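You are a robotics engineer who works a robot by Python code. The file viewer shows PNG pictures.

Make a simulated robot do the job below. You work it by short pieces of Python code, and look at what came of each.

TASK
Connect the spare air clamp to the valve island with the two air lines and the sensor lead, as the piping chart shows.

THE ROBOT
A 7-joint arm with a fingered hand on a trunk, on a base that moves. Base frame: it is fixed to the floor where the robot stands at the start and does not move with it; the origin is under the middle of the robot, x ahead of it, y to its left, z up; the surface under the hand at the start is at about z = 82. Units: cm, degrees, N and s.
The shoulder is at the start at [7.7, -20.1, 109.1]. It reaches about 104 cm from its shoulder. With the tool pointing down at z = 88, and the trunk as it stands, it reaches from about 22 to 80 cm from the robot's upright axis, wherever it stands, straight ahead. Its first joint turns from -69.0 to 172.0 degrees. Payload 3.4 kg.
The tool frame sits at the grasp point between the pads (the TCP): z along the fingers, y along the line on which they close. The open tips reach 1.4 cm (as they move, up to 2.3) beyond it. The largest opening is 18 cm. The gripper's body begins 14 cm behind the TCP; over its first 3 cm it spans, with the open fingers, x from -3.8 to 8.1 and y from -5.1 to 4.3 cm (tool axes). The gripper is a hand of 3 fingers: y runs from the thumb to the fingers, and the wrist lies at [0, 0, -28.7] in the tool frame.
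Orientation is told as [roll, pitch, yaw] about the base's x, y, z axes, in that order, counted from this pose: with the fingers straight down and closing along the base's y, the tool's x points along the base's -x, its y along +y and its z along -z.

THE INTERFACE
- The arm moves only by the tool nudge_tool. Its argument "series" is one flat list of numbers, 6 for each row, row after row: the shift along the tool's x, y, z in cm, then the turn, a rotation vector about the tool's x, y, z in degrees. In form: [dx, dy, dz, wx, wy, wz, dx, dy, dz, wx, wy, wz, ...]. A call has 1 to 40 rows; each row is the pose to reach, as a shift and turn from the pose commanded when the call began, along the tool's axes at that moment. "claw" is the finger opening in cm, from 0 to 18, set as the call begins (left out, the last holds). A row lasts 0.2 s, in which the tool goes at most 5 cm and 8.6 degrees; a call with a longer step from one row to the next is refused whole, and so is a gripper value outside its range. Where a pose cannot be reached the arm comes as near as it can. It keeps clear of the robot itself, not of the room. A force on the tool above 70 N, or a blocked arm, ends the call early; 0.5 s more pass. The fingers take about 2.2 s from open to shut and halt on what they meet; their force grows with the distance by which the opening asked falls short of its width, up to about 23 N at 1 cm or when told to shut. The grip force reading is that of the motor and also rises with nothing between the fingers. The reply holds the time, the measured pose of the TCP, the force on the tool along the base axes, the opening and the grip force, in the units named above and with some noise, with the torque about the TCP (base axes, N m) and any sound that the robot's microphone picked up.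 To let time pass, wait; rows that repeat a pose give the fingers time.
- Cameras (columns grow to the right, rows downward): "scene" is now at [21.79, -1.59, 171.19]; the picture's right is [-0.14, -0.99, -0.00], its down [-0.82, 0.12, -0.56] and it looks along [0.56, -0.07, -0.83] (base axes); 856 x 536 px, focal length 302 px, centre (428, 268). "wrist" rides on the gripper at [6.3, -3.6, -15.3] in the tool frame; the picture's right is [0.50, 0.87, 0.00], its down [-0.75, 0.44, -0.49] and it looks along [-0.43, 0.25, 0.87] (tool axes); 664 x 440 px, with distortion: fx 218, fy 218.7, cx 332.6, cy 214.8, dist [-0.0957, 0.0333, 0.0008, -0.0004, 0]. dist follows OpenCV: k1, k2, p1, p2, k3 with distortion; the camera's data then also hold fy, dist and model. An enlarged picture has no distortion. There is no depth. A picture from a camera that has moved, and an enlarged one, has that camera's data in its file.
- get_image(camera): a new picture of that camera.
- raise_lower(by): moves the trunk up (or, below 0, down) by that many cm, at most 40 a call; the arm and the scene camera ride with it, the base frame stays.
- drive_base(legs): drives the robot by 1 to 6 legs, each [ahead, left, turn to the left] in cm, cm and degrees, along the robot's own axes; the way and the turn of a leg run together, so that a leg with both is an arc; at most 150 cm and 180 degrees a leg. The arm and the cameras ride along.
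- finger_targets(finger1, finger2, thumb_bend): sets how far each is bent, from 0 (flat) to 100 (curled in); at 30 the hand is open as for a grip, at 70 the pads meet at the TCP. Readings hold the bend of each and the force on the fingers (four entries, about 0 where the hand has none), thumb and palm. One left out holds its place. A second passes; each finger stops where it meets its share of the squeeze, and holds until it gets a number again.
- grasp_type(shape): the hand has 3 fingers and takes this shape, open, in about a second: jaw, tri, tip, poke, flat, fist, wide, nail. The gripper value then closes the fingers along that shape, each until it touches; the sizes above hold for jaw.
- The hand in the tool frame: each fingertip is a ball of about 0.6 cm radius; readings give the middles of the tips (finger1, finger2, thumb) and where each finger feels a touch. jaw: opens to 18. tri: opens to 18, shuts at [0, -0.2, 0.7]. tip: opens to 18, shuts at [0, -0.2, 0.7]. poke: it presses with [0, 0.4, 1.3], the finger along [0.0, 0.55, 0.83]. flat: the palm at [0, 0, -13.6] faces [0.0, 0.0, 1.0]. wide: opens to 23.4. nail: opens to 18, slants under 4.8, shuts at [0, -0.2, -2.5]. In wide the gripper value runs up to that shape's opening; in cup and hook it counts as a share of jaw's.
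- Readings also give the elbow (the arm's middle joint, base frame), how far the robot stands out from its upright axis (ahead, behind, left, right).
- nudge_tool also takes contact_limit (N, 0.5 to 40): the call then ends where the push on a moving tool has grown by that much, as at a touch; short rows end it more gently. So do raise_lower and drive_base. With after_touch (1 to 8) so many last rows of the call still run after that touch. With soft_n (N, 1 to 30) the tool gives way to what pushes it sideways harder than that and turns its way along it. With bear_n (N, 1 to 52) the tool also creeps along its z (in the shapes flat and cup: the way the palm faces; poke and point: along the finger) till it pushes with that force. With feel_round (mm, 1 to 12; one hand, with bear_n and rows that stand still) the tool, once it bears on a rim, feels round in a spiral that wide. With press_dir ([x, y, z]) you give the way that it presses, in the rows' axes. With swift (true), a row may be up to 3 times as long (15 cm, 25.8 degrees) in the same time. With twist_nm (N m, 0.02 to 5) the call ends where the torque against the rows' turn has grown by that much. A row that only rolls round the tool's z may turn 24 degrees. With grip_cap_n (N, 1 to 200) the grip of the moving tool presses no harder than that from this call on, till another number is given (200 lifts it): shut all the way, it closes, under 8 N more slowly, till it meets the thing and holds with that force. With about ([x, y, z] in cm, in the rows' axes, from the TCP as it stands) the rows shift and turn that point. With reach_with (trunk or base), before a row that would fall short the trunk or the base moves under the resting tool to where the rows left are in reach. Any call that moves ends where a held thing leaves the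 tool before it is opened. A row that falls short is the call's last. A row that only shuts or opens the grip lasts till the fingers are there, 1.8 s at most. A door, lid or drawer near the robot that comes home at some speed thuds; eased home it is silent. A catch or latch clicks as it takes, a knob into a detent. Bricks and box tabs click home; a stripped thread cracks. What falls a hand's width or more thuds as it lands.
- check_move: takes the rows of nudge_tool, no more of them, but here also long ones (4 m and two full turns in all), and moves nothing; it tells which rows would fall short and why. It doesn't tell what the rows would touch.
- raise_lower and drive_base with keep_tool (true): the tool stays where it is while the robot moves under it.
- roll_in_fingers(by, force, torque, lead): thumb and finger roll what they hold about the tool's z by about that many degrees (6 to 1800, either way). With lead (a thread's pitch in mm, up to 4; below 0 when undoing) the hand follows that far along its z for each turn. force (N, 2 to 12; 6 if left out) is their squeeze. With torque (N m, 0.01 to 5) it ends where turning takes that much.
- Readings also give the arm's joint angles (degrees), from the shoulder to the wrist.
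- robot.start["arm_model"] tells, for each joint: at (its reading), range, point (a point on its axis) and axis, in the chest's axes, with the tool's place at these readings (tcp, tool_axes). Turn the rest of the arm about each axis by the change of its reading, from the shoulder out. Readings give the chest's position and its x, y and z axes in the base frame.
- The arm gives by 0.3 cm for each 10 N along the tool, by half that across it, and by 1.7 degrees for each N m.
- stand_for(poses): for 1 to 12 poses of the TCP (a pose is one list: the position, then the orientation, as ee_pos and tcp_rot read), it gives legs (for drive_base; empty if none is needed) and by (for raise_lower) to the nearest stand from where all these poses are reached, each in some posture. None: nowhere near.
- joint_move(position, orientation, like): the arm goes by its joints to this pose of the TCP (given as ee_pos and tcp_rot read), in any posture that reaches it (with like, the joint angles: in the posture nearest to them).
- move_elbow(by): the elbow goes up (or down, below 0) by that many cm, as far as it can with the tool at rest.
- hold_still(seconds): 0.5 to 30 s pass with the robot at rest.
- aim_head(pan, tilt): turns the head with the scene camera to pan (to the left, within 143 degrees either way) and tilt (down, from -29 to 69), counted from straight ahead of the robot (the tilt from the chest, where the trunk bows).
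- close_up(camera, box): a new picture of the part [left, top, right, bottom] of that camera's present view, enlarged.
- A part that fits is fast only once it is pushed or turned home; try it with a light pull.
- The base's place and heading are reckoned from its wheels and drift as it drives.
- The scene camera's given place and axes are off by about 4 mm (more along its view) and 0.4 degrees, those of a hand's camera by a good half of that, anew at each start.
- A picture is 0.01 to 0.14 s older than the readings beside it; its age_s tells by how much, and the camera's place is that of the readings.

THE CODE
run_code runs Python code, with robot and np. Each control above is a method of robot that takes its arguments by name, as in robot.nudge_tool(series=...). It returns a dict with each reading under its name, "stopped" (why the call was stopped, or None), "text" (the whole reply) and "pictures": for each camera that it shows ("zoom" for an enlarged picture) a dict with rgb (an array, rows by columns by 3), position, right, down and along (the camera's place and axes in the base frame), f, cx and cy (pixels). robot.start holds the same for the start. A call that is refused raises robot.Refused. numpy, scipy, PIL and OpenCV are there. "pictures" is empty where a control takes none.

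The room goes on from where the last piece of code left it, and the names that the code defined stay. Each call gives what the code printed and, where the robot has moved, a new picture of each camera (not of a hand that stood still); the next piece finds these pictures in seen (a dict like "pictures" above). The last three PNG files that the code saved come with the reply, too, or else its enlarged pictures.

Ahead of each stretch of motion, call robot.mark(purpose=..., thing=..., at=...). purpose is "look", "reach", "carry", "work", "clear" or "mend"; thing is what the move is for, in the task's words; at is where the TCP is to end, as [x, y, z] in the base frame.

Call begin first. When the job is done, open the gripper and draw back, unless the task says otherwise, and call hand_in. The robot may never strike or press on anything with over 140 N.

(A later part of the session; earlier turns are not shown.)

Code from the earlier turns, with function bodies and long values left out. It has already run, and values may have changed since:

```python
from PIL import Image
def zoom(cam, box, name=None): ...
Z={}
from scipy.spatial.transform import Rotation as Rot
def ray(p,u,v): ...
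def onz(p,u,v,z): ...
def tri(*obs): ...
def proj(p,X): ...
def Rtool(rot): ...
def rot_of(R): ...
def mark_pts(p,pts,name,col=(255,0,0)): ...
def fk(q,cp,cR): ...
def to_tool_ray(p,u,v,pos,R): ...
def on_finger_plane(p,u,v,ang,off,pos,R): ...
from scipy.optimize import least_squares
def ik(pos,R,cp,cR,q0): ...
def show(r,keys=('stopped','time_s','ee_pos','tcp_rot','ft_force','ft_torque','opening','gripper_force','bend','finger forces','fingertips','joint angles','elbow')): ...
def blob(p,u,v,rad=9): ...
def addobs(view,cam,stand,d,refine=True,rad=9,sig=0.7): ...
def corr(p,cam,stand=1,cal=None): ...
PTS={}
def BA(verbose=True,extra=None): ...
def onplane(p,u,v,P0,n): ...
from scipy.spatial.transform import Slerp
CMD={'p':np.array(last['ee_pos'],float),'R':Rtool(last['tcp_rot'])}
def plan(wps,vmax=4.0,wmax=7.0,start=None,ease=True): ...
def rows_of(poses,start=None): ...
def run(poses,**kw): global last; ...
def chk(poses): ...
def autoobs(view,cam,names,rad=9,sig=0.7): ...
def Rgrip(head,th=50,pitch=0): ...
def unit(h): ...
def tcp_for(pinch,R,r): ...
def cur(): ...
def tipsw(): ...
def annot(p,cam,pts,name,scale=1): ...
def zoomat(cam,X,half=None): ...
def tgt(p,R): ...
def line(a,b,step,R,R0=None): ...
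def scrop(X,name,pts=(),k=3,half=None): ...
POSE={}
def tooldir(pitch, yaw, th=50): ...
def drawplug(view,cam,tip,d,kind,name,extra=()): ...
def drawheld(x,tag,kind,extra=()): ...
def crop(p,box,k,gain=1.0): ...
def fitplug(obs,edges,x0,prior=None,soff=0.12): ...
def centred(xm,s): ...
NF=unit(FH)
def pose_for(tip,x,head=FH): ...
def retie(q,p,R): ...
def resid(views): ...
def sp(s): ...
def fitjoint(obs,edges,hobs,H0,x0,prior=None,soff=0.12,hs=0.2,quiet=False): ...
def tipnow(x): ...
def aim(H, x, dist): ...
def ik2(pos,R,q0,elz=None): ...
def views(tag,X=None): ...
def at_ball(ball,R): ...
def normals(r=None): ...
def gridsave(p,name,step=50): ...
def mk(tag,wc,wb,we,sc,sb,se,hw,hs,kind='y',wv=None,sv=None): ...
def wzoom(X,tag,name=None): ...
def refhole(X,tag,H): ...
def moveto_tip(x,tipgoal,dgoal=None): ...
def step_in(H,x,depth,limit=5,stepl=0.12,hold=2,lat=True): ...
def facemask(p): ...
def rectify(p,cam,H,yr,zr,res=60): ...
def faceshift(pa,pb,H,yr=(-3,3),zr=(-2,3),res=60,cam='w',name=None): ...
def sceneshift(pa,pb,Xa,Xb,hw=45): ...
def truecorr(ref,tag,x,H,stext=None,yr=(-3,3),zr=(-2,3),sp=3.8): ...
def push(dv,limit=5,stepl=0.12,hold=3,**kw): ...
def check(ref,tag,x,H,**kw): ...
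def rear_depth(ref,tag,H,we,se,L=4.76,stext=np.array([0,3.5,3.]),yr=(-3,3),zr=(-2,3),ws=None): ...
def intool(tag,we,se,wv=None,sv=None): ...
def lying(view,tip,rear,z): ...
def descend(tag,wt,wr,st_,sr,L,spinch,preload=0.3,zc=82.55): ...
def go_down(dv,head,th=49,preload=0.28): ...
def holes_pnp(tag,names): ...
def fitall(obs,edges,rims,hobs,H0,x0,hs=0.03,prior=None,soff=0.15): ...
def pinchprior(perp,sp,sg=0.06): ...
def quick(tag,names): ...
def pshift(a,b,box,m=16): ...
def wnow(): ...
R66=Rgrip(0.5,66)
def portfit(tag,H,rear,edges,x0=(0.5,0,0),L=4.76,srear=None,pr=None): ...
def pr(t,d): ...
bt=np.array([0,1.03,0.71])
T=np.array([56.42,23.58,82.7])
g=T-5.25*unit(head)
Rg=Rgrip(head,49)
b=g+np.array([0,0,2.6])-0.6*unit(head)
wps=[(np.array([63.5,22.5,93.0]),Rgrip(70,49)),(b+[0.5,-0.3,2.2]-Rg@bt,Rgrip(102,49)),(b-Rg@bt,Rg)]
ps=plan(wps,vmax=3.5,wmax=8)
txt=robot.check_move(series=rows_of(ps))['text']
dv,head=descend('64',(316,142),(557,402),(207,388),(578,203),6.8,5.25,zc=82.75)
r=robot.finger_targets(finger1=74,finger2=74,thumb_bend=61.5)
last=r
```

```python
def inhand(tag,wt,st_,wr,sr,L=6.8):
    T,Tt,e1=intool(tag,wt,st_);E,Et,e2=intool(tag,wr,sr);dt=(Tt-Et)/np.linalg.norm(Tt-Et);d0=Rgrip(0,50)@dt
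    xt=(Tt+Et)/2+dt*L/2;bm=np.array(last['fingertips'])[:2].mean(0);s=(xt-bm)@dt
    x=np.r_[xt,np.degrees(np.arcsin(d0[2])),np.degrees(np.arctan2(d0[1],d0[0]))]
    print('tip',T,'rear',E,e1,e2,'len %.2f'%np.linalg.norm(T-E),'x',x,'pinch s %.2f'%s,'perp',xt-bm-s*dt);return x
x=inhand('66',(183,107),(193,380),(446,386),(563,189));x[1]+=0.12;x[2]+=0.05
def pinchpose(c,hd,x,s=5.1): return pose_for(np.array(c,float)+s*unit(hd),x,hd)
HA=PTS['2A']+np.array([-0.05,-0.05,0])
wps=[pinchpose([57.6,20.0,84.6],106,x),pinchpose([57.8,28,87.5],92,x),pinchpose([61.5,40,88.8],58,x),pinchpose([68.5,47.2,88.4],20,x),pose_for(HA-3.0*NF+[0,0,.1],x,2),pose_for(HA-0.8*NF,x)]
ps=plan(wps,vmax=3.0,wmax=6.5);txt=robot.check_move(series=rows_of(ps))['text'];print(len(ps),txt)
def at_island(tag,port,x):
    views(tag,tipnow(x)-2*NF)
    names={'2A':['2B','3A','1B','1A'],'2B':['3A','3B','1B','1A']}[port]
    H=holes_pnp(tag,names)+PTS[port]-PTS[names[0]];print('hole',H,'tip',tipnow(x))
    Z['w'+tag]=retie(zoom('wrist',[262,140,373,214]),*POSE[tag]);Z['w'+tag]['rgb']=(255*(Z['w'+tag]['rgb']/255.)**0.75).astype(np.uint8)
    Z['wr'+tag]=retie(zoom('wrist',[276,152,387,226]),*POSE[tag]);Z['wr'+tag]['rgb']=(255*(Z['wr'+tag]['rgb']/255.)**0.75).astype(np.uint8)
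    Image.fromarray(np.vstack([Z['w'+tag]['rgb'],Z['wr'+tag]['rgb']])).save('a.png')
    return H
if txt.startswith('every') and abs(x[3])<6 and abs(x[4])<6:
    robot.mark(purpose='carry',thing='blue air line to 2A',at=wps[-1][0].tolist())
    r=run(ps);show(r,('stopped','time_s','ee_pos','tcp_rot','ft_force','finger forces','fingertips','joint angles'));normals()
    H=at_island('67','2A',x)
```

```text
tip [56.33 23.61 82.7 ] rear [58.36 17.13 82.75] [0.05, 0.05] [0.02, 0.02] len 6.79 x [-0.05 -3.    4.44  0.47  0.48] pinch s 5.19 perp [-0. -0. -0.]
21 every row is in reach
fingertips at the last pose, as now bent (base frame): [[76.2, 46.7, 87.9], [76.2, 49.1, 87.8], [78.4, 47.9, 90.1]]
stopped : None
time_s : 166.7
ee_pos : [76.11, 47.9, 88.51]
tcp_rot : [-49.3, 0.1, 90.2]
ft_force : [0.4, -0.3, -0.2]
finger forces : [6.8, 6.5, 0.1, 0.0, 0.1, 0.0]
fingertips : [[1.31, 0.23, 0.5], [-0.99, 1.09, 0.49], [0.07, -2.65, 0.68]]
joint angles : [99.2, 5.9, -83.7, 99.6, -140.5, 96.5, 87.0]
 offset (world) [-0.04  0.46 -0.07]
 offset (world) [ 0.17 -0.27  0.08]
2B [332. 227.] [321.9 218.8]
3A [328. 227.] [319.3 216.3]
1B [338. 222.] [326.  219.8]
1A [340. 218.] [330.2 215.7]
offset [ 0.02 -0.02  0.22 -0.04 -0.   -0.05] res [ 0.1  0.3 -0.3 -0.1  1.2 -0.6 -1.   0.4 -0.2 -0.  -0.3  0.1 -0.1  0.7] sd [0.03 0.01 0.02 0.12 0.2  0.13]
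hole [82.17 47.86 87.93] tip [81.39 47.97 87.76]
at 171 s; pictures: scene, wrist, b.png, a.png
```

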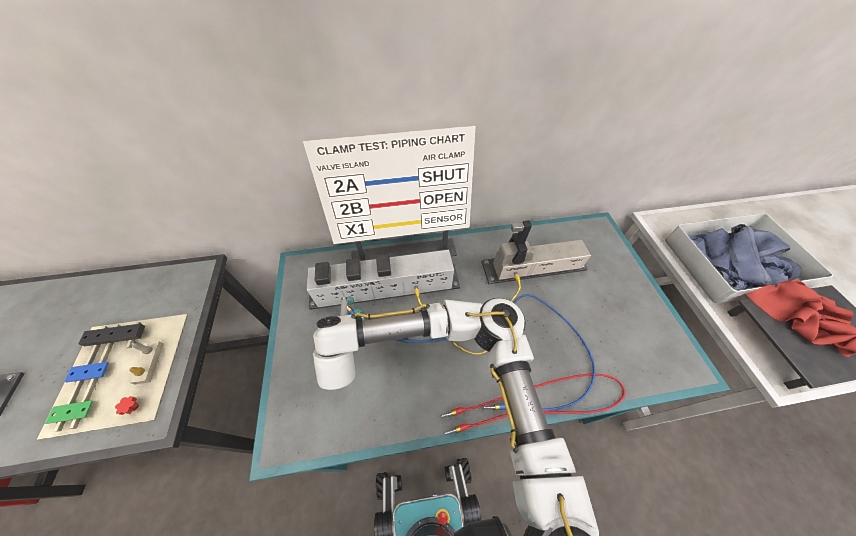

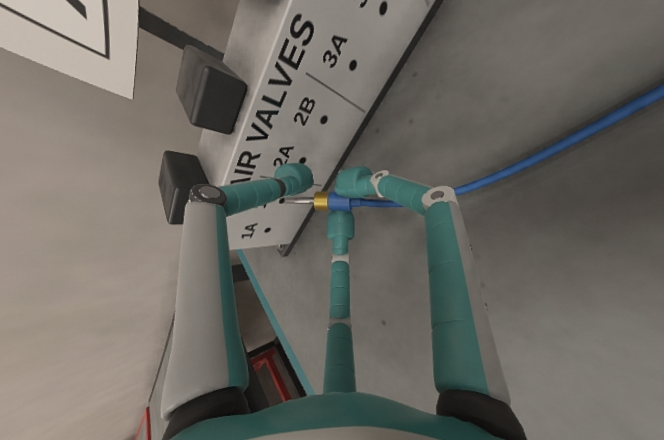

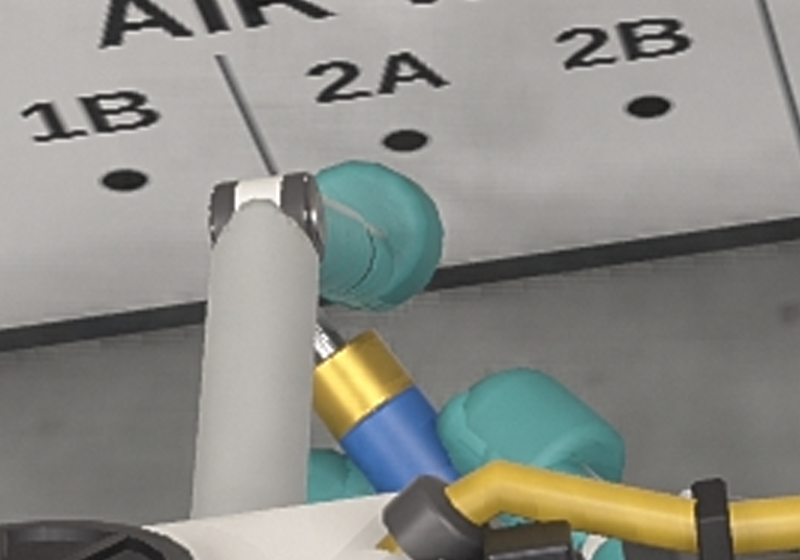

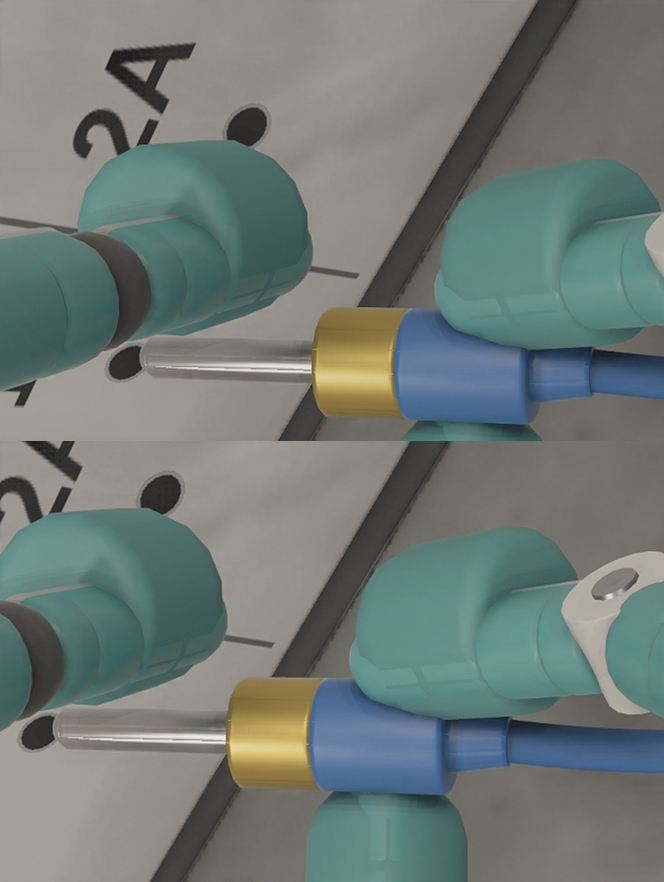

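```python
zn=retie(zoom('wrist',[276,152,387,226]),*POSE['67']);zn['rgb']=(255*(zn['rgb']/255.)**0.75).astype(np.uint8)
print(pshift(Z['wr67'],zn,(40,255,240,325)),pshift(Z['wr67'],zn,(420,260,540,345)))
qs=corr(Z['s67'],'s')
obs=[('wr67','w','67',0.0,54,289,.03),('wr67','w','67',6.8,511,301,.04),('s67','s','67',3.0,338,357,.06)]
edges=[('wr67','w','67',.84,*u,.02) for u in [(250,237),(300,237),(250,347),(300,348)]]+[('wr67','w','67',.86,*u,.02) for u in [(340,238),(340,351),(420,354)]]+[('wr67','w','67',.3,*u,.02) for u in [(100,269),(100,309),(200,271),(200,312)]]
edges+=[('s67','s','67',.84,*u,.03) for u in [(380,335),(408,378),(318,408),(335,433)]]+[('s67','s','67',.86,*u,.03) for u in [(430,405),(350,452),(370,480)]]
hobs=[('wr67','w','67',160,52,.015),('s67','s','67',405,140,.02)]
x67,H67=fitall(obs,edges,[],hobs,H,np.array([-2.5,-2.5,3.5,0,30]))
print(last['ft_torque'],last['ft_force'])
p,R=cur();d=R@tooldir(x67[3],x67[4]);t=p+R@x67[:3]
drawplug('wr67','w',t,d,'a','a.png',[H67]);drawplug('s67','s',t,d,'a','b.png',[H67])
zoom('scene',[380,255,664,433],'c.png')
```

```text
(array([0, 2]), 0.9702304005622864) (array([0, 0]), 0.9873690605163574)
fit [-2.97 -3.39  1.96 38.28 39.98 82.15 47.87 87.93  0.26  0.02] 
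res [-0.1 -0.5  0.2 -1.5 -1.6  1.  -1.6 -0.9 -1.2 -1.3 -2.2 -0.7  0.2 -0.2 -0.1 -0.3  0.6  0.6 -3.2 -5.3 -3.3 -4.4 -3.4 -1.6  0.   3.6 11.1 -4.3  1.7  0.1 -0.5
  0.4 -0. ]
hole - tip [ 2.36 -3.01 -1.87] sd [0.13 0.1  0.14] axis heading 39.9 pitch 37.7 sd [5.06 0.42]
pinch s 5.160658153349138 perp [-0.53  0.39  1.14]
[0.02, -0.01, 0.03] [0.4, -0.3, -0.2]
at 172 s; pictures: a.png, b.png, c.png
```

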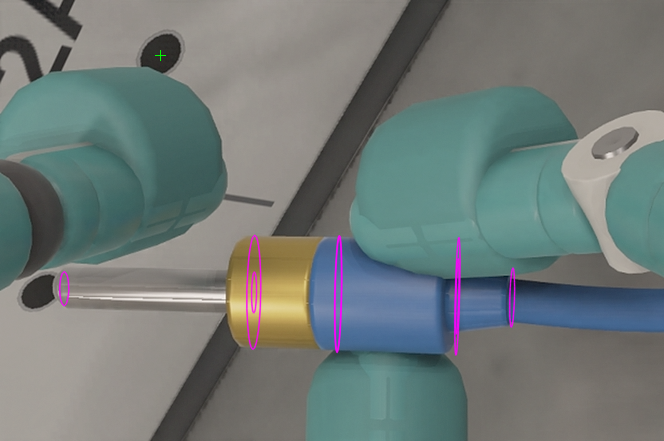

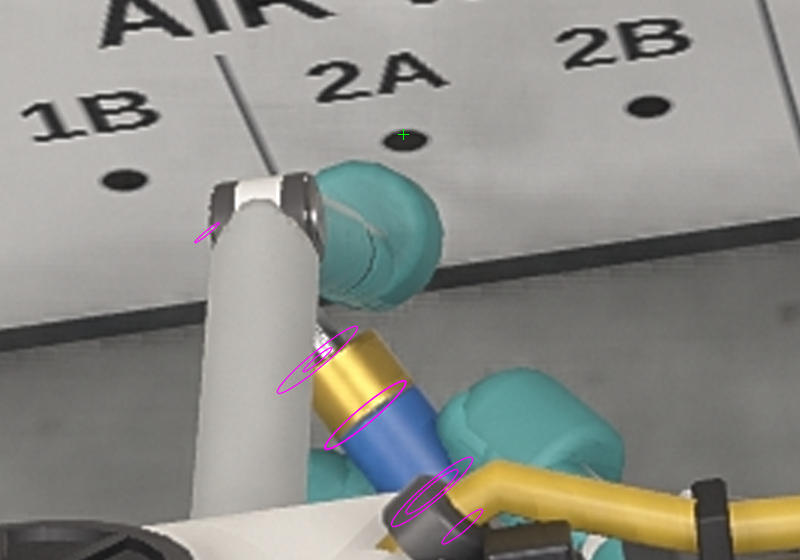

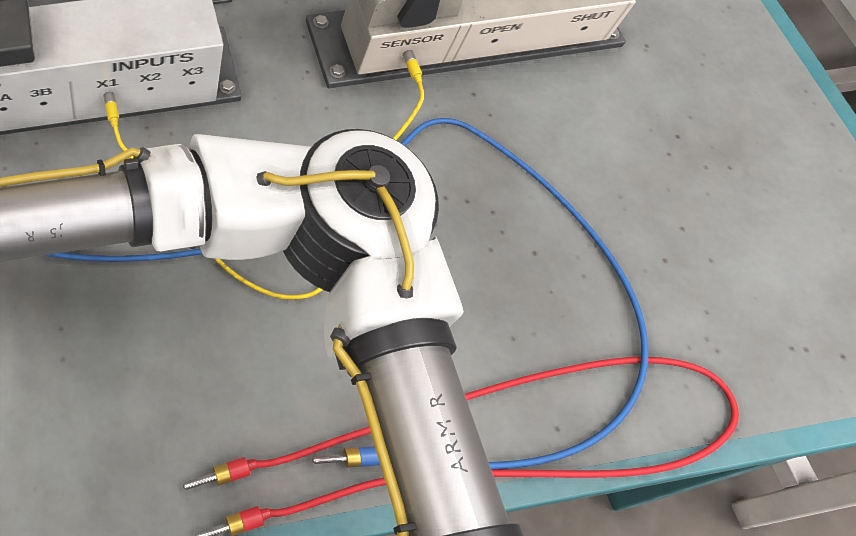

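```python
bm=np.array(last['fingertips'])[:2].mean(0)
def prp(x,d):
    v=x[:3]-bm;s=v@d;w=v-s*d;return list(w/0.12)+[(s-5.2)/0.25]
obs=[('wr67','w','67',0.05,56,289,.05)]
rims=[('wr67','w','67',3.0,.84,229,292,.03),('wr67','w','67',4.25,.86,310,295,.03),('wr67','w','67',6.0,.86,440,325,.04),('wr67','w','67',6.8,.43,507,300,.04),('s67','s','67',4.25,.86,380,408,.04),('s67','s','67',3.0,.84,340,348,.04)]
edges=[('wr67','w','67',.84,*u,.02) for u in [(250,237),(300,237),(250,347),(300,348)]]+[('wr67','w','67',.86,*u,.02) for u in [(340,238),(340,351),(420,354)]]+[('wr67','w','67',.3,*u,.03) for u in [(100,269),(100,309),(200,271),(200,312)]]
edges+=[('s67','s','67',.84,*u,.04) for u in [(380,335),(408,378),(318,408),(335,433)]]+[('s67','s','67',.86,*u,.04) for u in [(430,405),(350,452),(370,480)]]
d0=tooldir(0,38);x67,H67=fitall(obs,edges,rims,hobs,H,np.r_[bm+5.2*d0,0,38],prior=prp)
p,R=cur();d=R@tooldir(x67[3],x67[4]);t=p+R@x67[:3]
drawplug('wr67','w',t,d,'a','a.png',[H67]);drawplug('s67','s',t,d,'a','b.png',[H67])
```

```text
fit [-2.97 -3.36  1.95 25.96 39.82 82.16 47.86 87.93  0.07  0.05] 
res [ 0.8  0.  -3.9 -4.1 -1.6 -1.6 -5.9 -1.1 -0.1  0.  -0.4 -0.8  0.5  1.8 -1.8 -5.3 -3.5 -3.2 -3.2 -1.4  2.  -0.7 -0.5  0.3 -0.9  0.6  0.1  2.7  2.3 -3.2  0.5
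  0.3 -0.3 -0.   0.1 -0.6  0.9  1.2  0.4]
hole - tip [ 2.39 -3.02 -1.85] sd [0.06 0.04 0.1 ] axis heading 39.8 pitch 25.4 sd [1.27 0.34]
pinch s 5.295553037963297 perp [-0.08  0.1   0.14]
at 172 s; pictures: a.png, b.png
```

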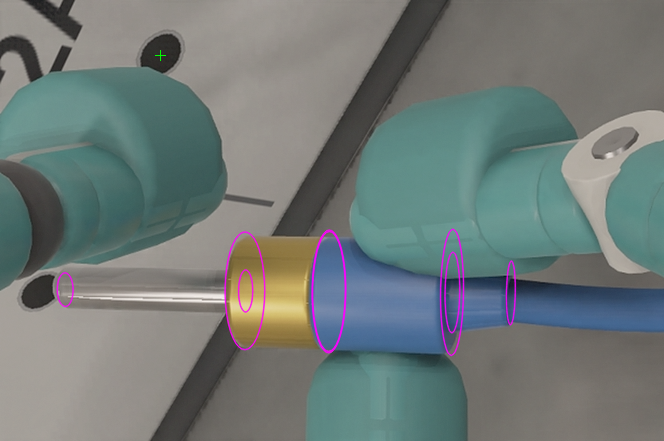

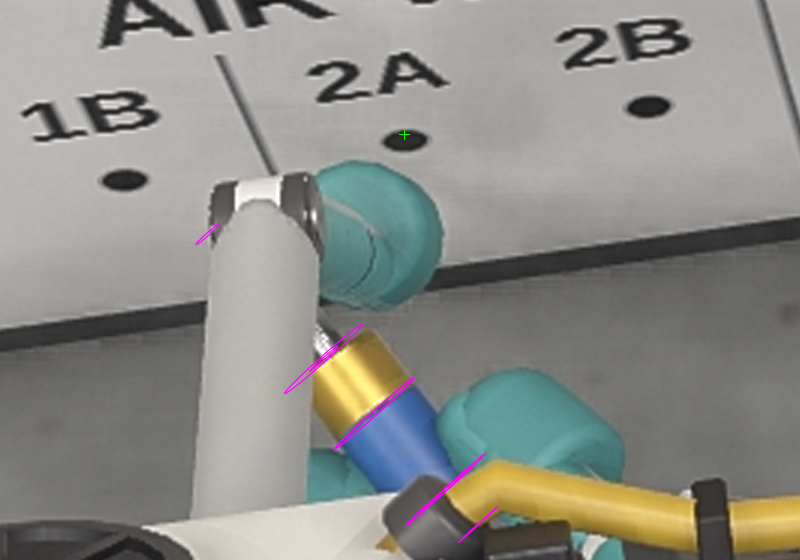

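```python
p,R=cur();d=R@tooldir(x67[3],x67[4]);c=p+R@x67[:3]-0.3*d
dv=H67-0.8*NF-c;print(dv)
g=(CMD['p']+dv,CMD['R']);m=(CMD['p']+dv*[0.45,0.7,0.7],CMD['R'])
r=run(plan([m,g],vmax=1.0),contact_limit=3);show(r,('stopped','time_s','ee_pos','ft_force','ft_torque','finger forces','fingertips'));normals()
def at_island(tag,port,X,box=(272,150,383,224)):
    POSE[tag]=cur();Z['s'+tag]=scrop(X,'b.png')
    names={'2A':['2B','3A','1A'],'2B':['3A','3B','1B']}[port]
    H=holes_pnp(tag,names)+PTS[port]-PTS[names[0]];print('hole',H)
    Z['w'+tag]=retie(zoom('wrist',list(box)),*POSE[tag]);Z['w'+tag]['rgb']=(255*(Z['w'+tag]['rgb']/255.)**0.75).astype(np.uint8)
    Image.fromarray(Z['w'+tag]['rgb']).save('a.png')
    return H
H=at_island('68','2A',H67-2.5*d)
```

```text
[ 1.8  -2.86 -1.72]
stopped : None
time_s : 174.2
ee_pos : [77.96, 45.01, 86.71]
ft_force : [0.3, 0.1, -1.1]
ft_torque : [0.0, 0.01, 0.0]
finger forces : [6.7, 6.8, 0.0, 0.0, 0.0, 0.0]
fingertips : [[1.03, 0.0, 0.34], [-1.07, 1.2, 0.6], [0.07, -2.65, 0.68]]
 offset (world) [-0.11  0.28 -0.25]
 offset (world) [ 0.07 -0.34  0.15]
2B [336. 226.] [324.9 215.5]
3A [331. 227.] [320.3 212.9]
1A [342. 214.] [333.1 207.8]
offset [ 0.11 -0.06  0.16 -0.07 -0.   -0.03] res [ 0.1 -0.4 -0.   0.3 -0.1  0.2 -0.4 -0.  -0.1  0.4 -0.2  0.5] sd [0.03 0.01 0.03 0.12 0.2  0.13]
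hole [82.25 47.82 87.87]
at 174 s; pictures: scene, wrist, b.png, a.png
```

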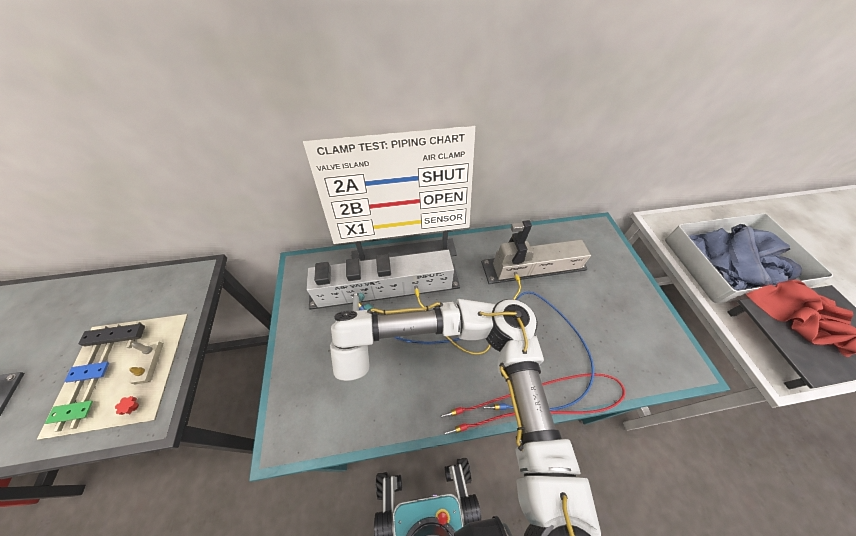

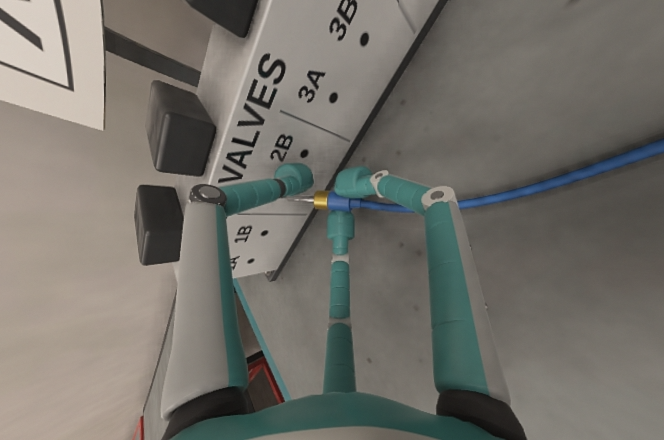

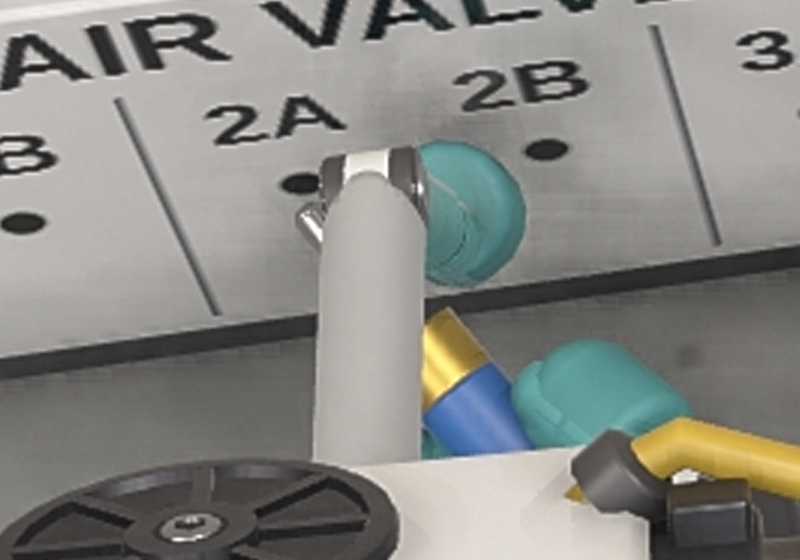

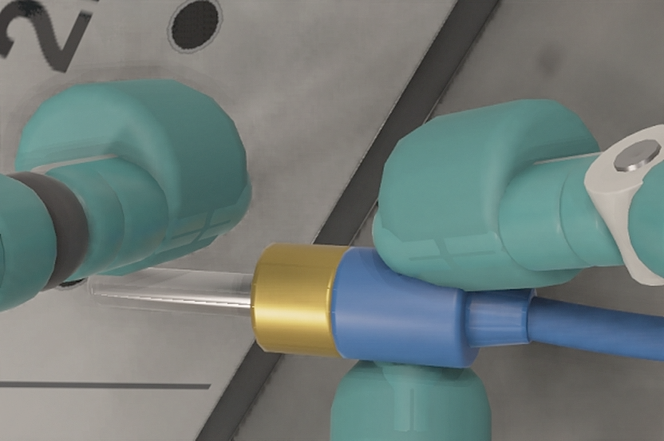

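```python
obs=[('w68','w','68',0.03,89,285,.04),('s68','s','68',0.05,303,210,.04)]
rims=[('w68','w','68',3.0,.84,251,298,.05),('w68','w','68',4.25,.86,332,303,.05),('w68','w','68',6.8,.43,527,321,.06),('s68','s','68',4.25,.86,462,382,.06)]
edges=[('w68','w','68',.84,*u,.03) for u in [(275,243),(330,246),(270,352),(320,356)]]+[('w68','w','68',.86,*u,.03) for u in [(360,247),(360,360),(440,367)]]+[('w68','w','68',.3,*u,.03) for u in [(130,308),(220,272),(220,314)]]
edges+=[('s68','s','68',.84,*u,.05) for u in [(458,316),(488,358)]]+[('s68','s','68',.86,*u,.05) for u in [(508,383),(428,425),(448,452)]]
hobs=[('s68','s','68',302,183,.02)]
x68,H68=fitall(obs,edges,rims,hobs,H,x67,prior=prp)
p,R=cur();d=R@tooldir(x68[3],x68[4]);c=p+R@x68[:3]-0.3*d;e=H68-c;print('to hole',e,proj(corr(Z['w68'],'w'),H68))
lat=e-(e@NF)*NF
if np.linalg.norm(lat)<0.6:
    c0=CMD['p'].copy();Rc=CMD['R']
    dl=d-(d@NF)*NF
    ps=[(c0+lat-0.08*dl+0.3*(e@NF)*NF,Rc),(c0+lat-0.08*dl+(e@NF-0.3)*NF,Rc),(c0+e-0.15*NF-0.04*dl,Rc),(c0+e,Rc),(c0+e+0.12*d,Rc),(c0+e+0.22*d,Rc)];ps+=[ps[-1]]*2
    robot.mark(purpose='work',thing='blue air line into 2A',at=(H68-2.6*NF+[0,0,.7]).tolist())
    r=run(ps);show(r,('stopped','time_s','ee_pos','mean force','ft_torque','finger forces','fingertips'));normals()
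    H=at_island('69','2A',H68-2.5*d)
```

```text
fit [-2.84 -3.34  2.28 23.24 36.57 82.26 47.81 87.87 -0.05  0.18] 
res [ 0.6  0.3 -0.3 -0.4 -2.4 -2.6 -1.4 -1.2 -3.1 -1.4 -0.9 -0.2  0.4 -0.  -0.3 -1.8 -2.5 -2.3 -1.5  0.6 -0.4  0.2 -0.5 -0.   0.1 -0.3  1.2  0.1 -0.1  0.  -0.8
  1.   1.1  0.4]
hole - tip [ 0.4  -0.06  0.11] sd [0.06 0.04 0.09] axis heading 36.6 pitch 22.6 sd [1.04 0.39]
pinch s 5.172016449991403 perp [0.01 0.07 0.19]
to hole [0.62 0.11 0.23] [ 72.75 266.57]
stopped : None
time_s : 176.0
ee_pos : [78.62, 45.19, 87.05]
mean force : [-1.52, -1.71, -0.92]
ft_torque : [-0.02, 0.03, -0.01]
finger forces : [6.5, 6.5, 0.0, 0.0, 0.0, 0.0]
fingertips : [[1.09, 0.1, 0.42], [-1.0, 1.41, 0.57], [0.07, -2.65, 0.68]]
 offset (world) [-0.18  0.27 -0.12]
 offset (world) [ 0.26 -0.31  0.35]
2B [335. 226.] [327.  217.8]
3A [329. 227.] [322.7 216.2]
1A [342. 214.] [335.7 210.1]
offset [ 0.04 -0.06  0.14 -0.08 -0.   -0.02] res [ 0.4 -0.3 -0.2  0.2 -0.2  0.1 -0.4 -0.  -0.1  0.1 -0.2  0.5] sd [0.03 0.01 0.03 0.12 0.2  0.13]
hole [82.19 47.82 87.85]
at 176 s; pictures: scene, wrist, b.png, a.png
```

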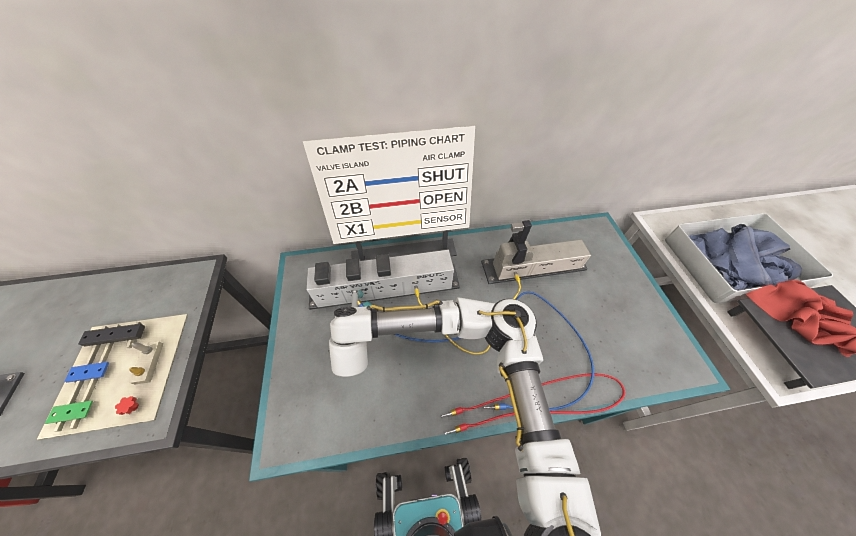

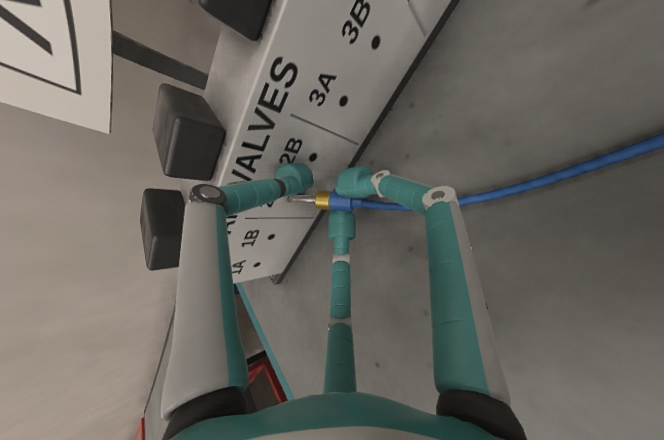

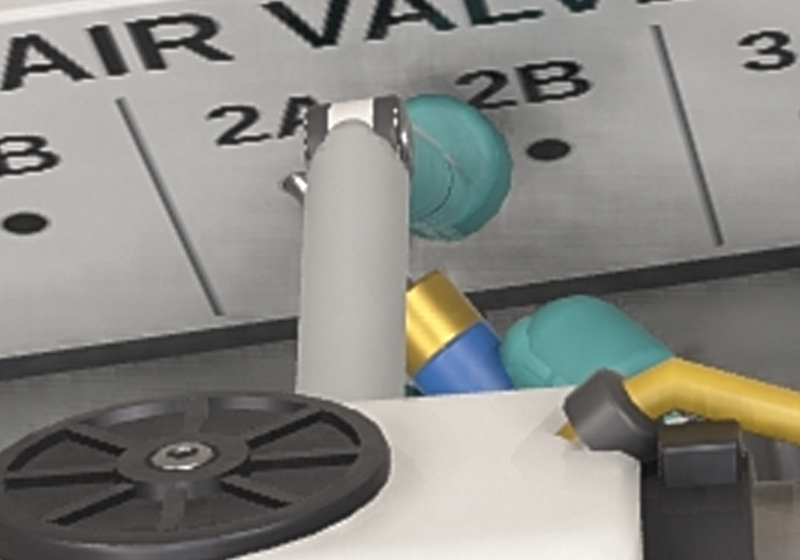

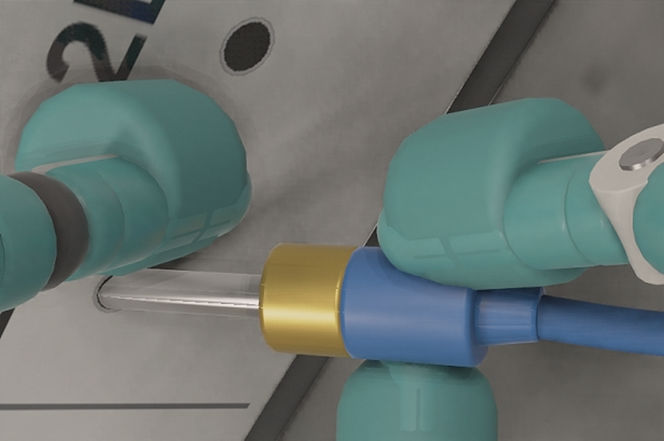

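```python
def swing(d0,rad,adv,dgoal=NF,step=3.5,extra=np.zeros(3),R1=None):
    """poses that swing the pinch round the seated tip from direction d0 to dgoal"""
    c0=CMD['p']+CMD['R']@bm;piv=c0+rad*d0;rv=np.cross(d0,dgoal);ang=np.degrees(np.arccos(d0@dgoal));rv/=np.linalg.norm(rv)
    n=int(np.ceil(ang/step));out=[];sl=Slerp([0,1],Rot.from_matrix([CMD['R'],CMD['R'] if R1 is None else R1]))
    for i in range(1,n+1):
        f=i/n;dd=Rot.from_rotvec(rv*np.radians(ang*f)).apply(d0);Rr=sl(f).as_matrix()
        c=piv-rad*dd+adv*f**1.25*dgoal+extra*f
        out.append((c-Rr@bm,Rr))
    return out
bm=np.array([0.03,0.62,0.5])
p,R=cur();d=R@tooldir(x68[3],x68[4])
ps=swing(d,4.68,0.5,extra=np.array([0,0.05,0.0]));ps+=[ps[-1]]*2
r=run(ps,contact_limit=7);show(r,('stopped','time_s','ee_pos','mean force','ft_force','ft_torque','finger forces','fingertips'));normals()
H=at_island('70','2A',H68-2.5*NF);print(tipsw())
```

```text
stopped : None
time_s : 179.0
ee_pos : [78.04, 47.78, 88.82]
mean force : [-0.43, -1.73, -0.43]
ft_force : [-0.3, -2.2, -0.2]
ft_torque : [0.03, -0.06, 0.03]
finger forces : [6.9, 5.1, 0.1, 0.0, 0.0, 0.0]
fingertips : [[1.2, 0.36, 0.48], [-1.11, 0.88, 0.58], [0.07, -2.65, 0.68]]
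 offset (world) [-0.07  0.43 -0.08]
 offset (world) [ 0.02 -0.41  0.13]
2B [330. 227.] [323.7 218.4]
3A [326. 227.] [319.9 216.4]
1A [339. 216.] [333. 212.]
offset [ 0.06 -0.05  0.13 -0.05 -0.    0.01] res [ 0.  -0.2  0.   0.2 -0.   0.1 -0.2 -0.   0.   0.2 -0.2  0.4] sd [0.03 0.01 0.03 0.13 0.2  0.13]
hole [82.2  47.83 87.84]
[[78.17 46.58 88.24]
 [77.9  48.89 87.77]
 [80.28 47.72 90.39]]
at 179 s; pictures: scene, wrist, b.png, a.png
```

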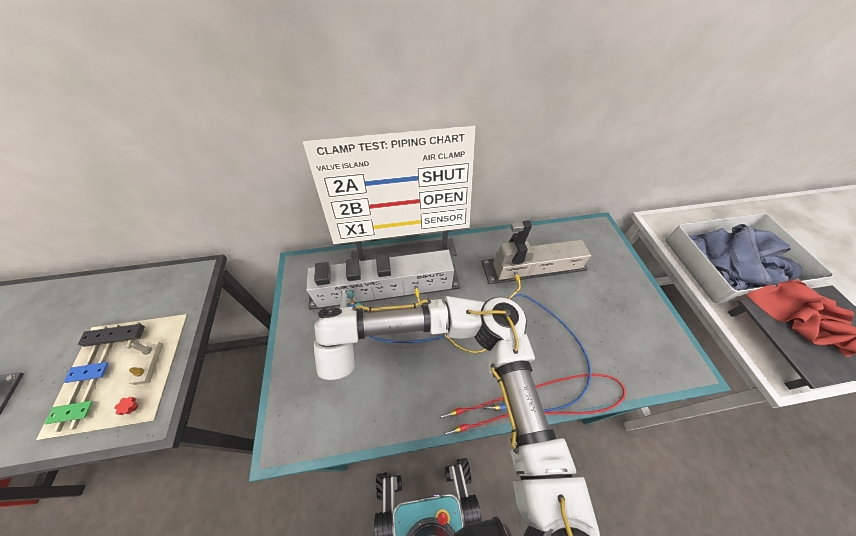

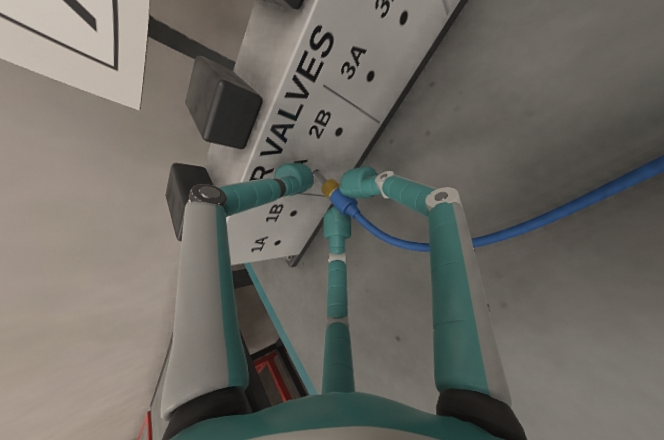

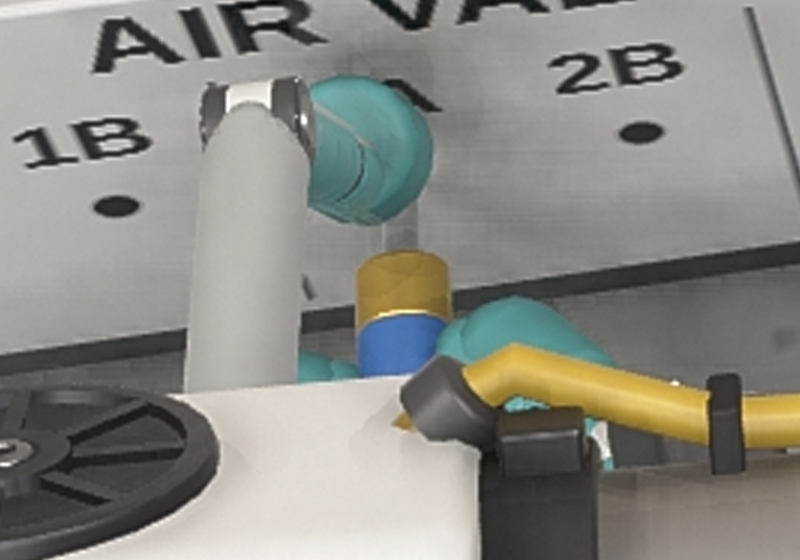

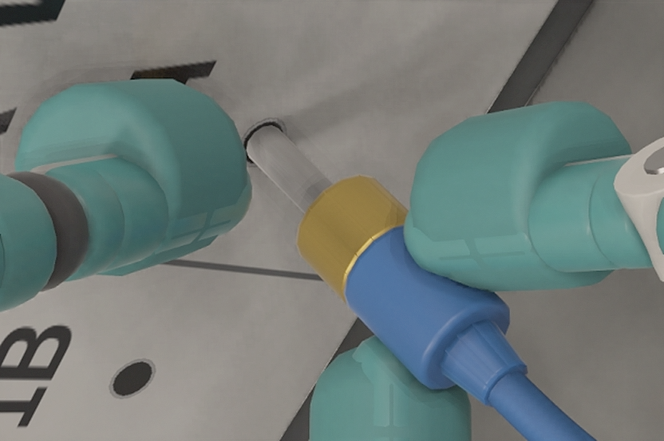

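```python
off=H-PTS['2A'];print('true-cmd',cur()[0]-off-CMD['p'])
r=push(0.85*NF+[0,0.04,0],limit=5,stepl=0.25,hold=2)
H=at_island('71','2A',H68-2.5*NF);off=H-PTS['2A'];print(tipsw(),'true-cmd',cur()[0]-off-CMD['p'])
Hc=PTS['2A']-(cur()[0]-off-CMD['p']);dep=5.2-(H-tipsw()[:2].mean(0))@NF;print('depth',dep,Hc)
c=Hc-(5.15-dep)*NF
g=(c-R66@np.array([0,0.35,0.65]),R66);ps=plan([g],vmax=1,wmax=5);chk(ps)
print(robot.start['arm_model'])
```

```text
true-cmd [ 0.1   0.1  -0.14]
stopped stopped in row 5: the force on the tool changed by as much as was asked; the commanded pose now lies on the row's line, as far along as the tool got | F [-1.8, -2.2, 0.8] | fingers [6.9, 5.4, 0.0, 0.0, 0.0, 0.1] [[1.32, 0.6, 0.53], [-1.11, 0.88, 0.58], [0.07, -2.65, 0.68]]
2B [330. 226.] [320.6 223.5]
3A [325. 228.] [316.9 222.1]
1A [339. 216.] [330.8 216.2]
offset [ 0.03  0.03  0.16 -0.08 -0.   -0.  ] res [ 0.2 -0.4 -0.1  0.3 -0.1  0.1 -0.4 -0.  -0.   0.1  0.1  0.5] sd [0.03 0.01 0.03 0.13 0.2  0.12]
hole [82.17 47.91 87.86]
[[78.36 46.66 88.08]
 [78.2  49.09 87.83]
 [80.58 47.92 90.45]] true-cmd [-0.04  0.19 -0.1 ]
depth 1.3081243949632193 [82.18 47.69 87.81]
every row is in reach
fingertips at the last pose, as now bent (base frame): [[78.1, 46.5, 87.7], [78.1, 48.9, 87.3], [79.7, 47.8, 90.6]]
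{'at': [130.38, 33.38, -77.5, 93.88, -61.24, 115.12, 159.76], 'range': [[-66.0, 170.0], [-23.0, 147.0], [-147.0, 147.0], [2.0, 144.0], [-164.0, 164.0], [-115.0, 115.0], [-172.0, 172.0]], 'point': [[1.55, -12.22, 0.04], [1.54, -19.71, 0.07], [8.86, -26.05, 6.36], [26.78, -38.21, 22.7], [31.41, -30.1, 29.93], [30.72, -7.23, 40.11], [31.81, -7.26, 34.72]], 'axis': [[-0.0007, -1.0, 0.0034], [0.6509, -0.0031, -0.7591], [0.6335, -0.5487, 0.5455], [-0.726, -0.1779, 0.6642], [0.224, 0.8521, 0.4731], [-0.9193, 0.3459, -0.1878], [0.1979, -0.0061, -0.9802]], 'slides': [False, False, False, False, False, False, False], 'tcp': [36.41, -7.4, 11.96], 'tool_axes': [[-0.9802, 0.0, -0.1979], [0.0012, 1.0, -0.0059], [0.1979, -0.0061, -0.9802]]}
at 181 s; pictures: scene, wrist, b.png, a.png
```

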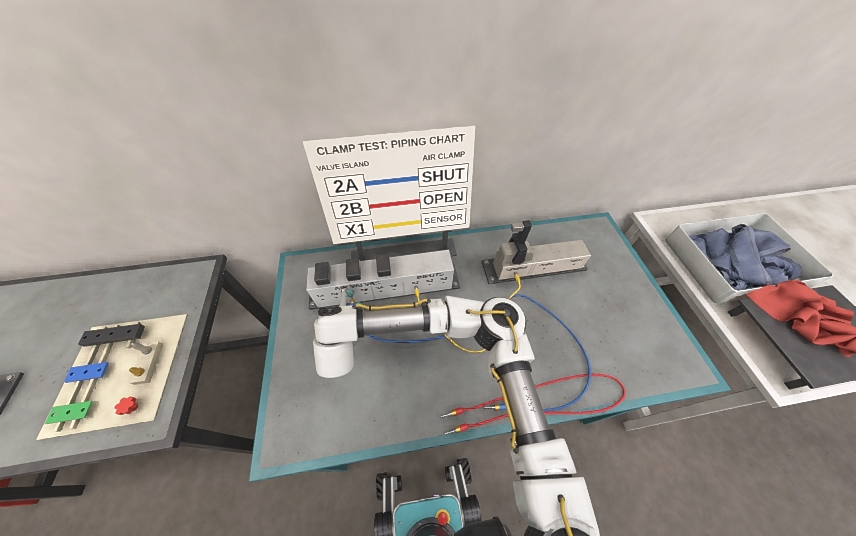

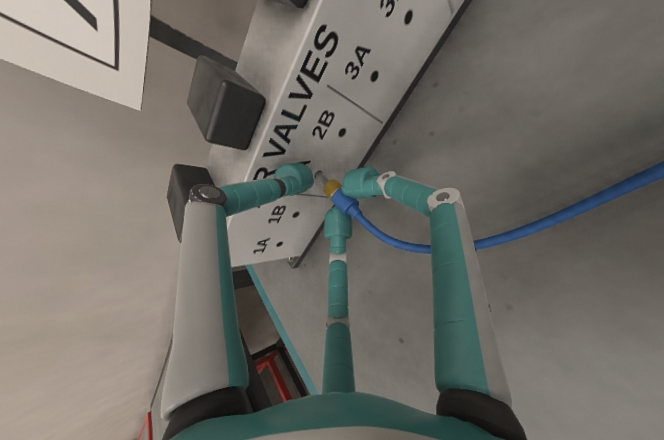

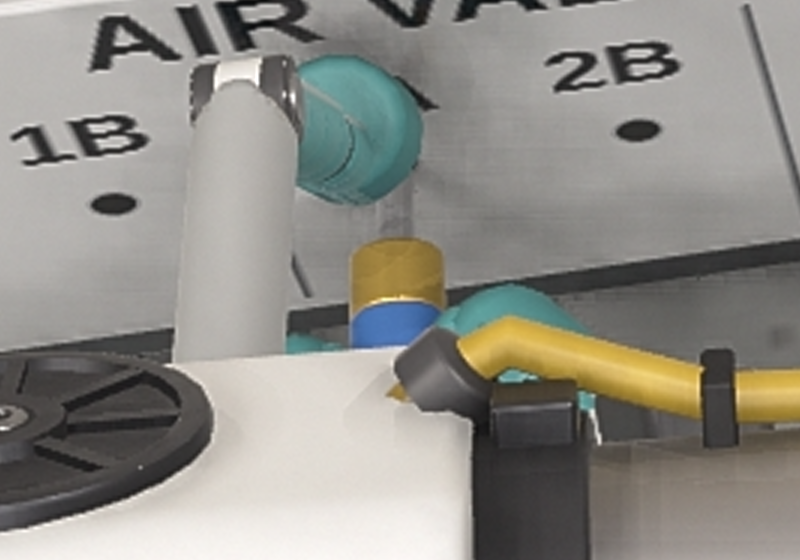

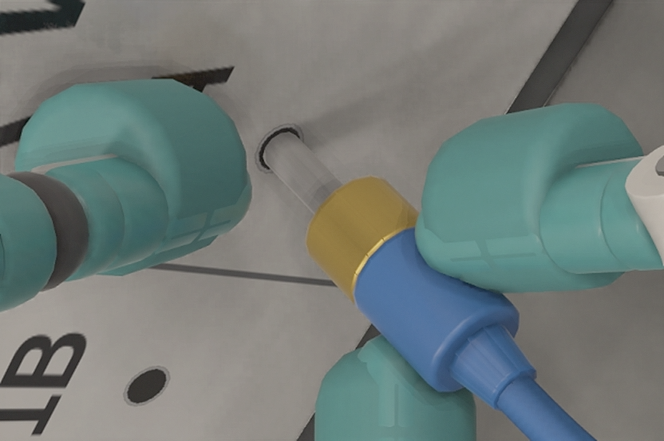

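```python
def portfit2(tag,H,obs=(),edges=(),rims=(),hs=None,x0=(1.2,0,0),kind='a',hw=None):
    Q={'w':corr(Z['w'+tag],'w'),'s':corr(Z['s'+tag],'s')};O={'w':np.zeros(3),'s':np.zeros(3)}
    for cam,hh in (('s',hs),('w',hw)):
        if hh is not None:
            X,u,v=hh;o,e=ray(Q[cam],u+.5,v+.5);O[cam]=o+e*((X-o)@e)-X
    def geo(x):
        d=np.array([np.cos(np.radians(x[1]))*np.cos(np.radians(x[2])),np.cos(np.radians(x[1]))*np.sin(np.radians(x[2])),np.sin(np.radians(x[1]))]);return H+x[0]*d,d
    def f(x):
        t,d=geo(x);res=[]
        for cam,s,u,v,sg in obs:
            X=t-s*d+O[cam];q=Q[cam];res+=list((proj(q,X)-(u+.5,v+.5))*((X-q['position'])@q['along'])/q['f']/sg)
        for cam,rad,(u1,v1),(u2,v2) in edges:   # pair of opposite silhouette points
            h=[]
            for u,v in ((u1,v1),(u2,v2)):
                o,e=ray(Q[cam],u+.5,v+.5);n=np.cross(e,d);n/=np.linalg.norm(n);h.append((t+O[cam]-o)@n)
            res.append((h[0]+h[1])/2/.02)
        for cam,s,rad,u,v,sg in rims:
            c=t-s*d+O[cam];o,e=ray(Q[cam],u+.5,v+.5);n=np.cross(e,d);n/=np.linalg.norm(n);m=np.cross(d,n);m*=-np.sign(m@e)
            h=np.clip((o-c)@n,-rad*.97,rad*.97);X=c+h*n+np.sqrt(rad*rad-h*h)*m;res.append((X-o)@np.cross(n,e)/sg)
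        return np.array(res+[x[1]/10,(x[2]-.5)/10])
    s=least_squares(f,x0);print('depth,pitch,heading',s.x,'res',s.fun.round(1),'sd',np.sqrt(np.diag(np.linalg.inv(s.jac.T@s.jac))))
    t,d=geo(s.x);drawplug('w'+tag,'w',t+O['w'],d,kind,'a.png',[H+O['w']]);drawplug('s'+tag,'s',t+O['s'],d,kind,'b.png',[H+O['s']]);return t,d
t,d=portfit2('71',H,obs=[('w',6.8,516,393,.04)],edges=[('w',.84,(388,181),(311,253)),('w',.86,(510,301),(425,380)),('s',.84,(350,275),(444,275)),('s',.86,(350,320),(446,310))],rims=[('w',4.25,.86,372,251,.04),('s',4.25,.86,398,298,.04),('s',3.0,.84,398,237,.04)],hs=(H+PTS['2B']-PTS['2A'],637,130),hw=(H,279,149))
```

```text
depth,pitch,heading [1.12 0.74 0.69] res [-0.3 -1.2 -1.7  0.1 -0.   0.3 -0.5 -1.1  0.4  0.1  0. ] sd [0.07 1.39 0.52]
at 181 s; pictures: a.png, b.png
```

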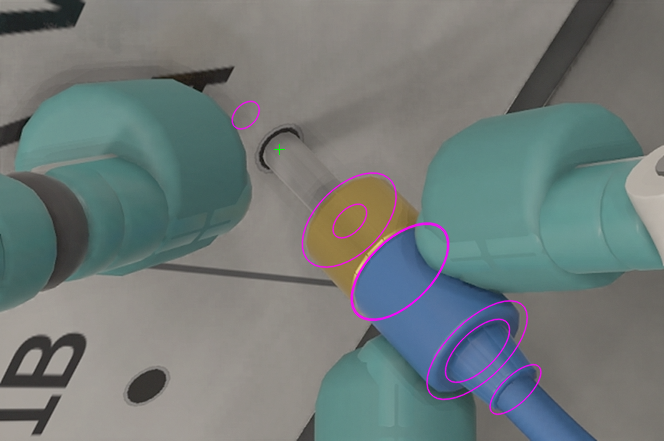

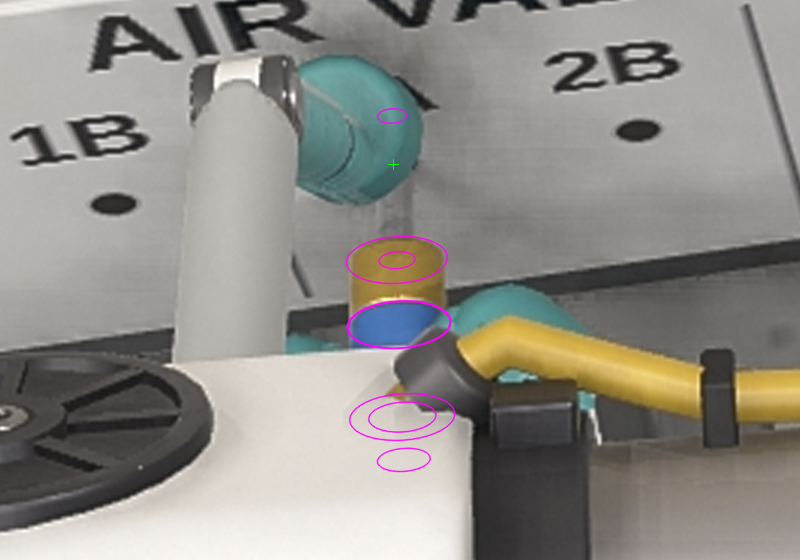

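```python
r=push(0.4*NF+[0,0,0.05],limit=None,stepl=0.2,hold=1)
r=robot.finger_targets(finger1=63.5,finger2=63.5,thumb_bend=63.5);last=r;show(r,('ft_force','bend','finger forces','fingertips'))
Hc=np.array([82.13,47.74,87.80]);dep=1.2
c=Hc-(5.1-dep)*NF
g=(c-R66@np.array([0,0.3,0.65]),R66);ps=plan([g],vmax=1,wmax=5)
r=run(ps,contact_limit=3);show(r,('stopped','time_s','ee_pos','tcp_rot','ft_force','finger forces','fingertips','joint angles'))
H=at_island('72','2A',H68-2.5*NF);print(tipsw())
```

```text
stopped None | F [-6.1, -2.4, 0.1] | fingers [7.9, 6.1, 0.1, 0.0, 0.0, 0.0] [[1.32, 0.6, 0.53], [-1.06, 0.96, 0.54], [0.07, -2.65, 0.68]]
ft_force : [0.3, -0.4, 0.4]
bend : [63.0, 63.0, 63.0]
finger forces : [0.1, 0.0, 0.0, 0.0, 0.1, 0.1]
fingertips : [[1.96, 1.09, 0.7], [-1.82, 1.23, 0.69], [0.06, -2.12, 0.72]]
stopped : None
time_s : 184.6
ee_pos : [77.81, 47.89, 88.23]
tcp_rot : [-65.9, 0.2, 90.7]
ft_force : [0.2, 0.3, 0.4]
finger forces : [0.1, 0.0, 0.0, 0.0, 0.0, 0.0]
fingertips : [[1.96, 1.09, 0.7], [-1.9, 1.11, 0.72], [0.06, -2.12, 0.72]]
joint angles : [105.2, 3.3, -98.4, 104.4, -152.5, 95.1, 101.9]
2B [329. 227.] [323.1 223.8]
3A [325. 227.] [319. 223.]
1A [339. 216.] [334.5 214.4]
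offset [ 0.03  0.    0.09 -0.06 -0.   -0.  ] res [ 0.2 -0.1 -0.1  0.1 -0.2  0.  -0.3 -0.  -0.   0.1  0.   0.3] sd [0.04 0.01 0.02 0.11 0.2  0.15]
hole [82.18 47.89 87.79]
[[78.03 45.93 86.96]
 [77.99 49.79 86.92]
 [79.33 47.85 89.87]]
at 185 s; pictures: scene, wrist, b.png, a.png
```

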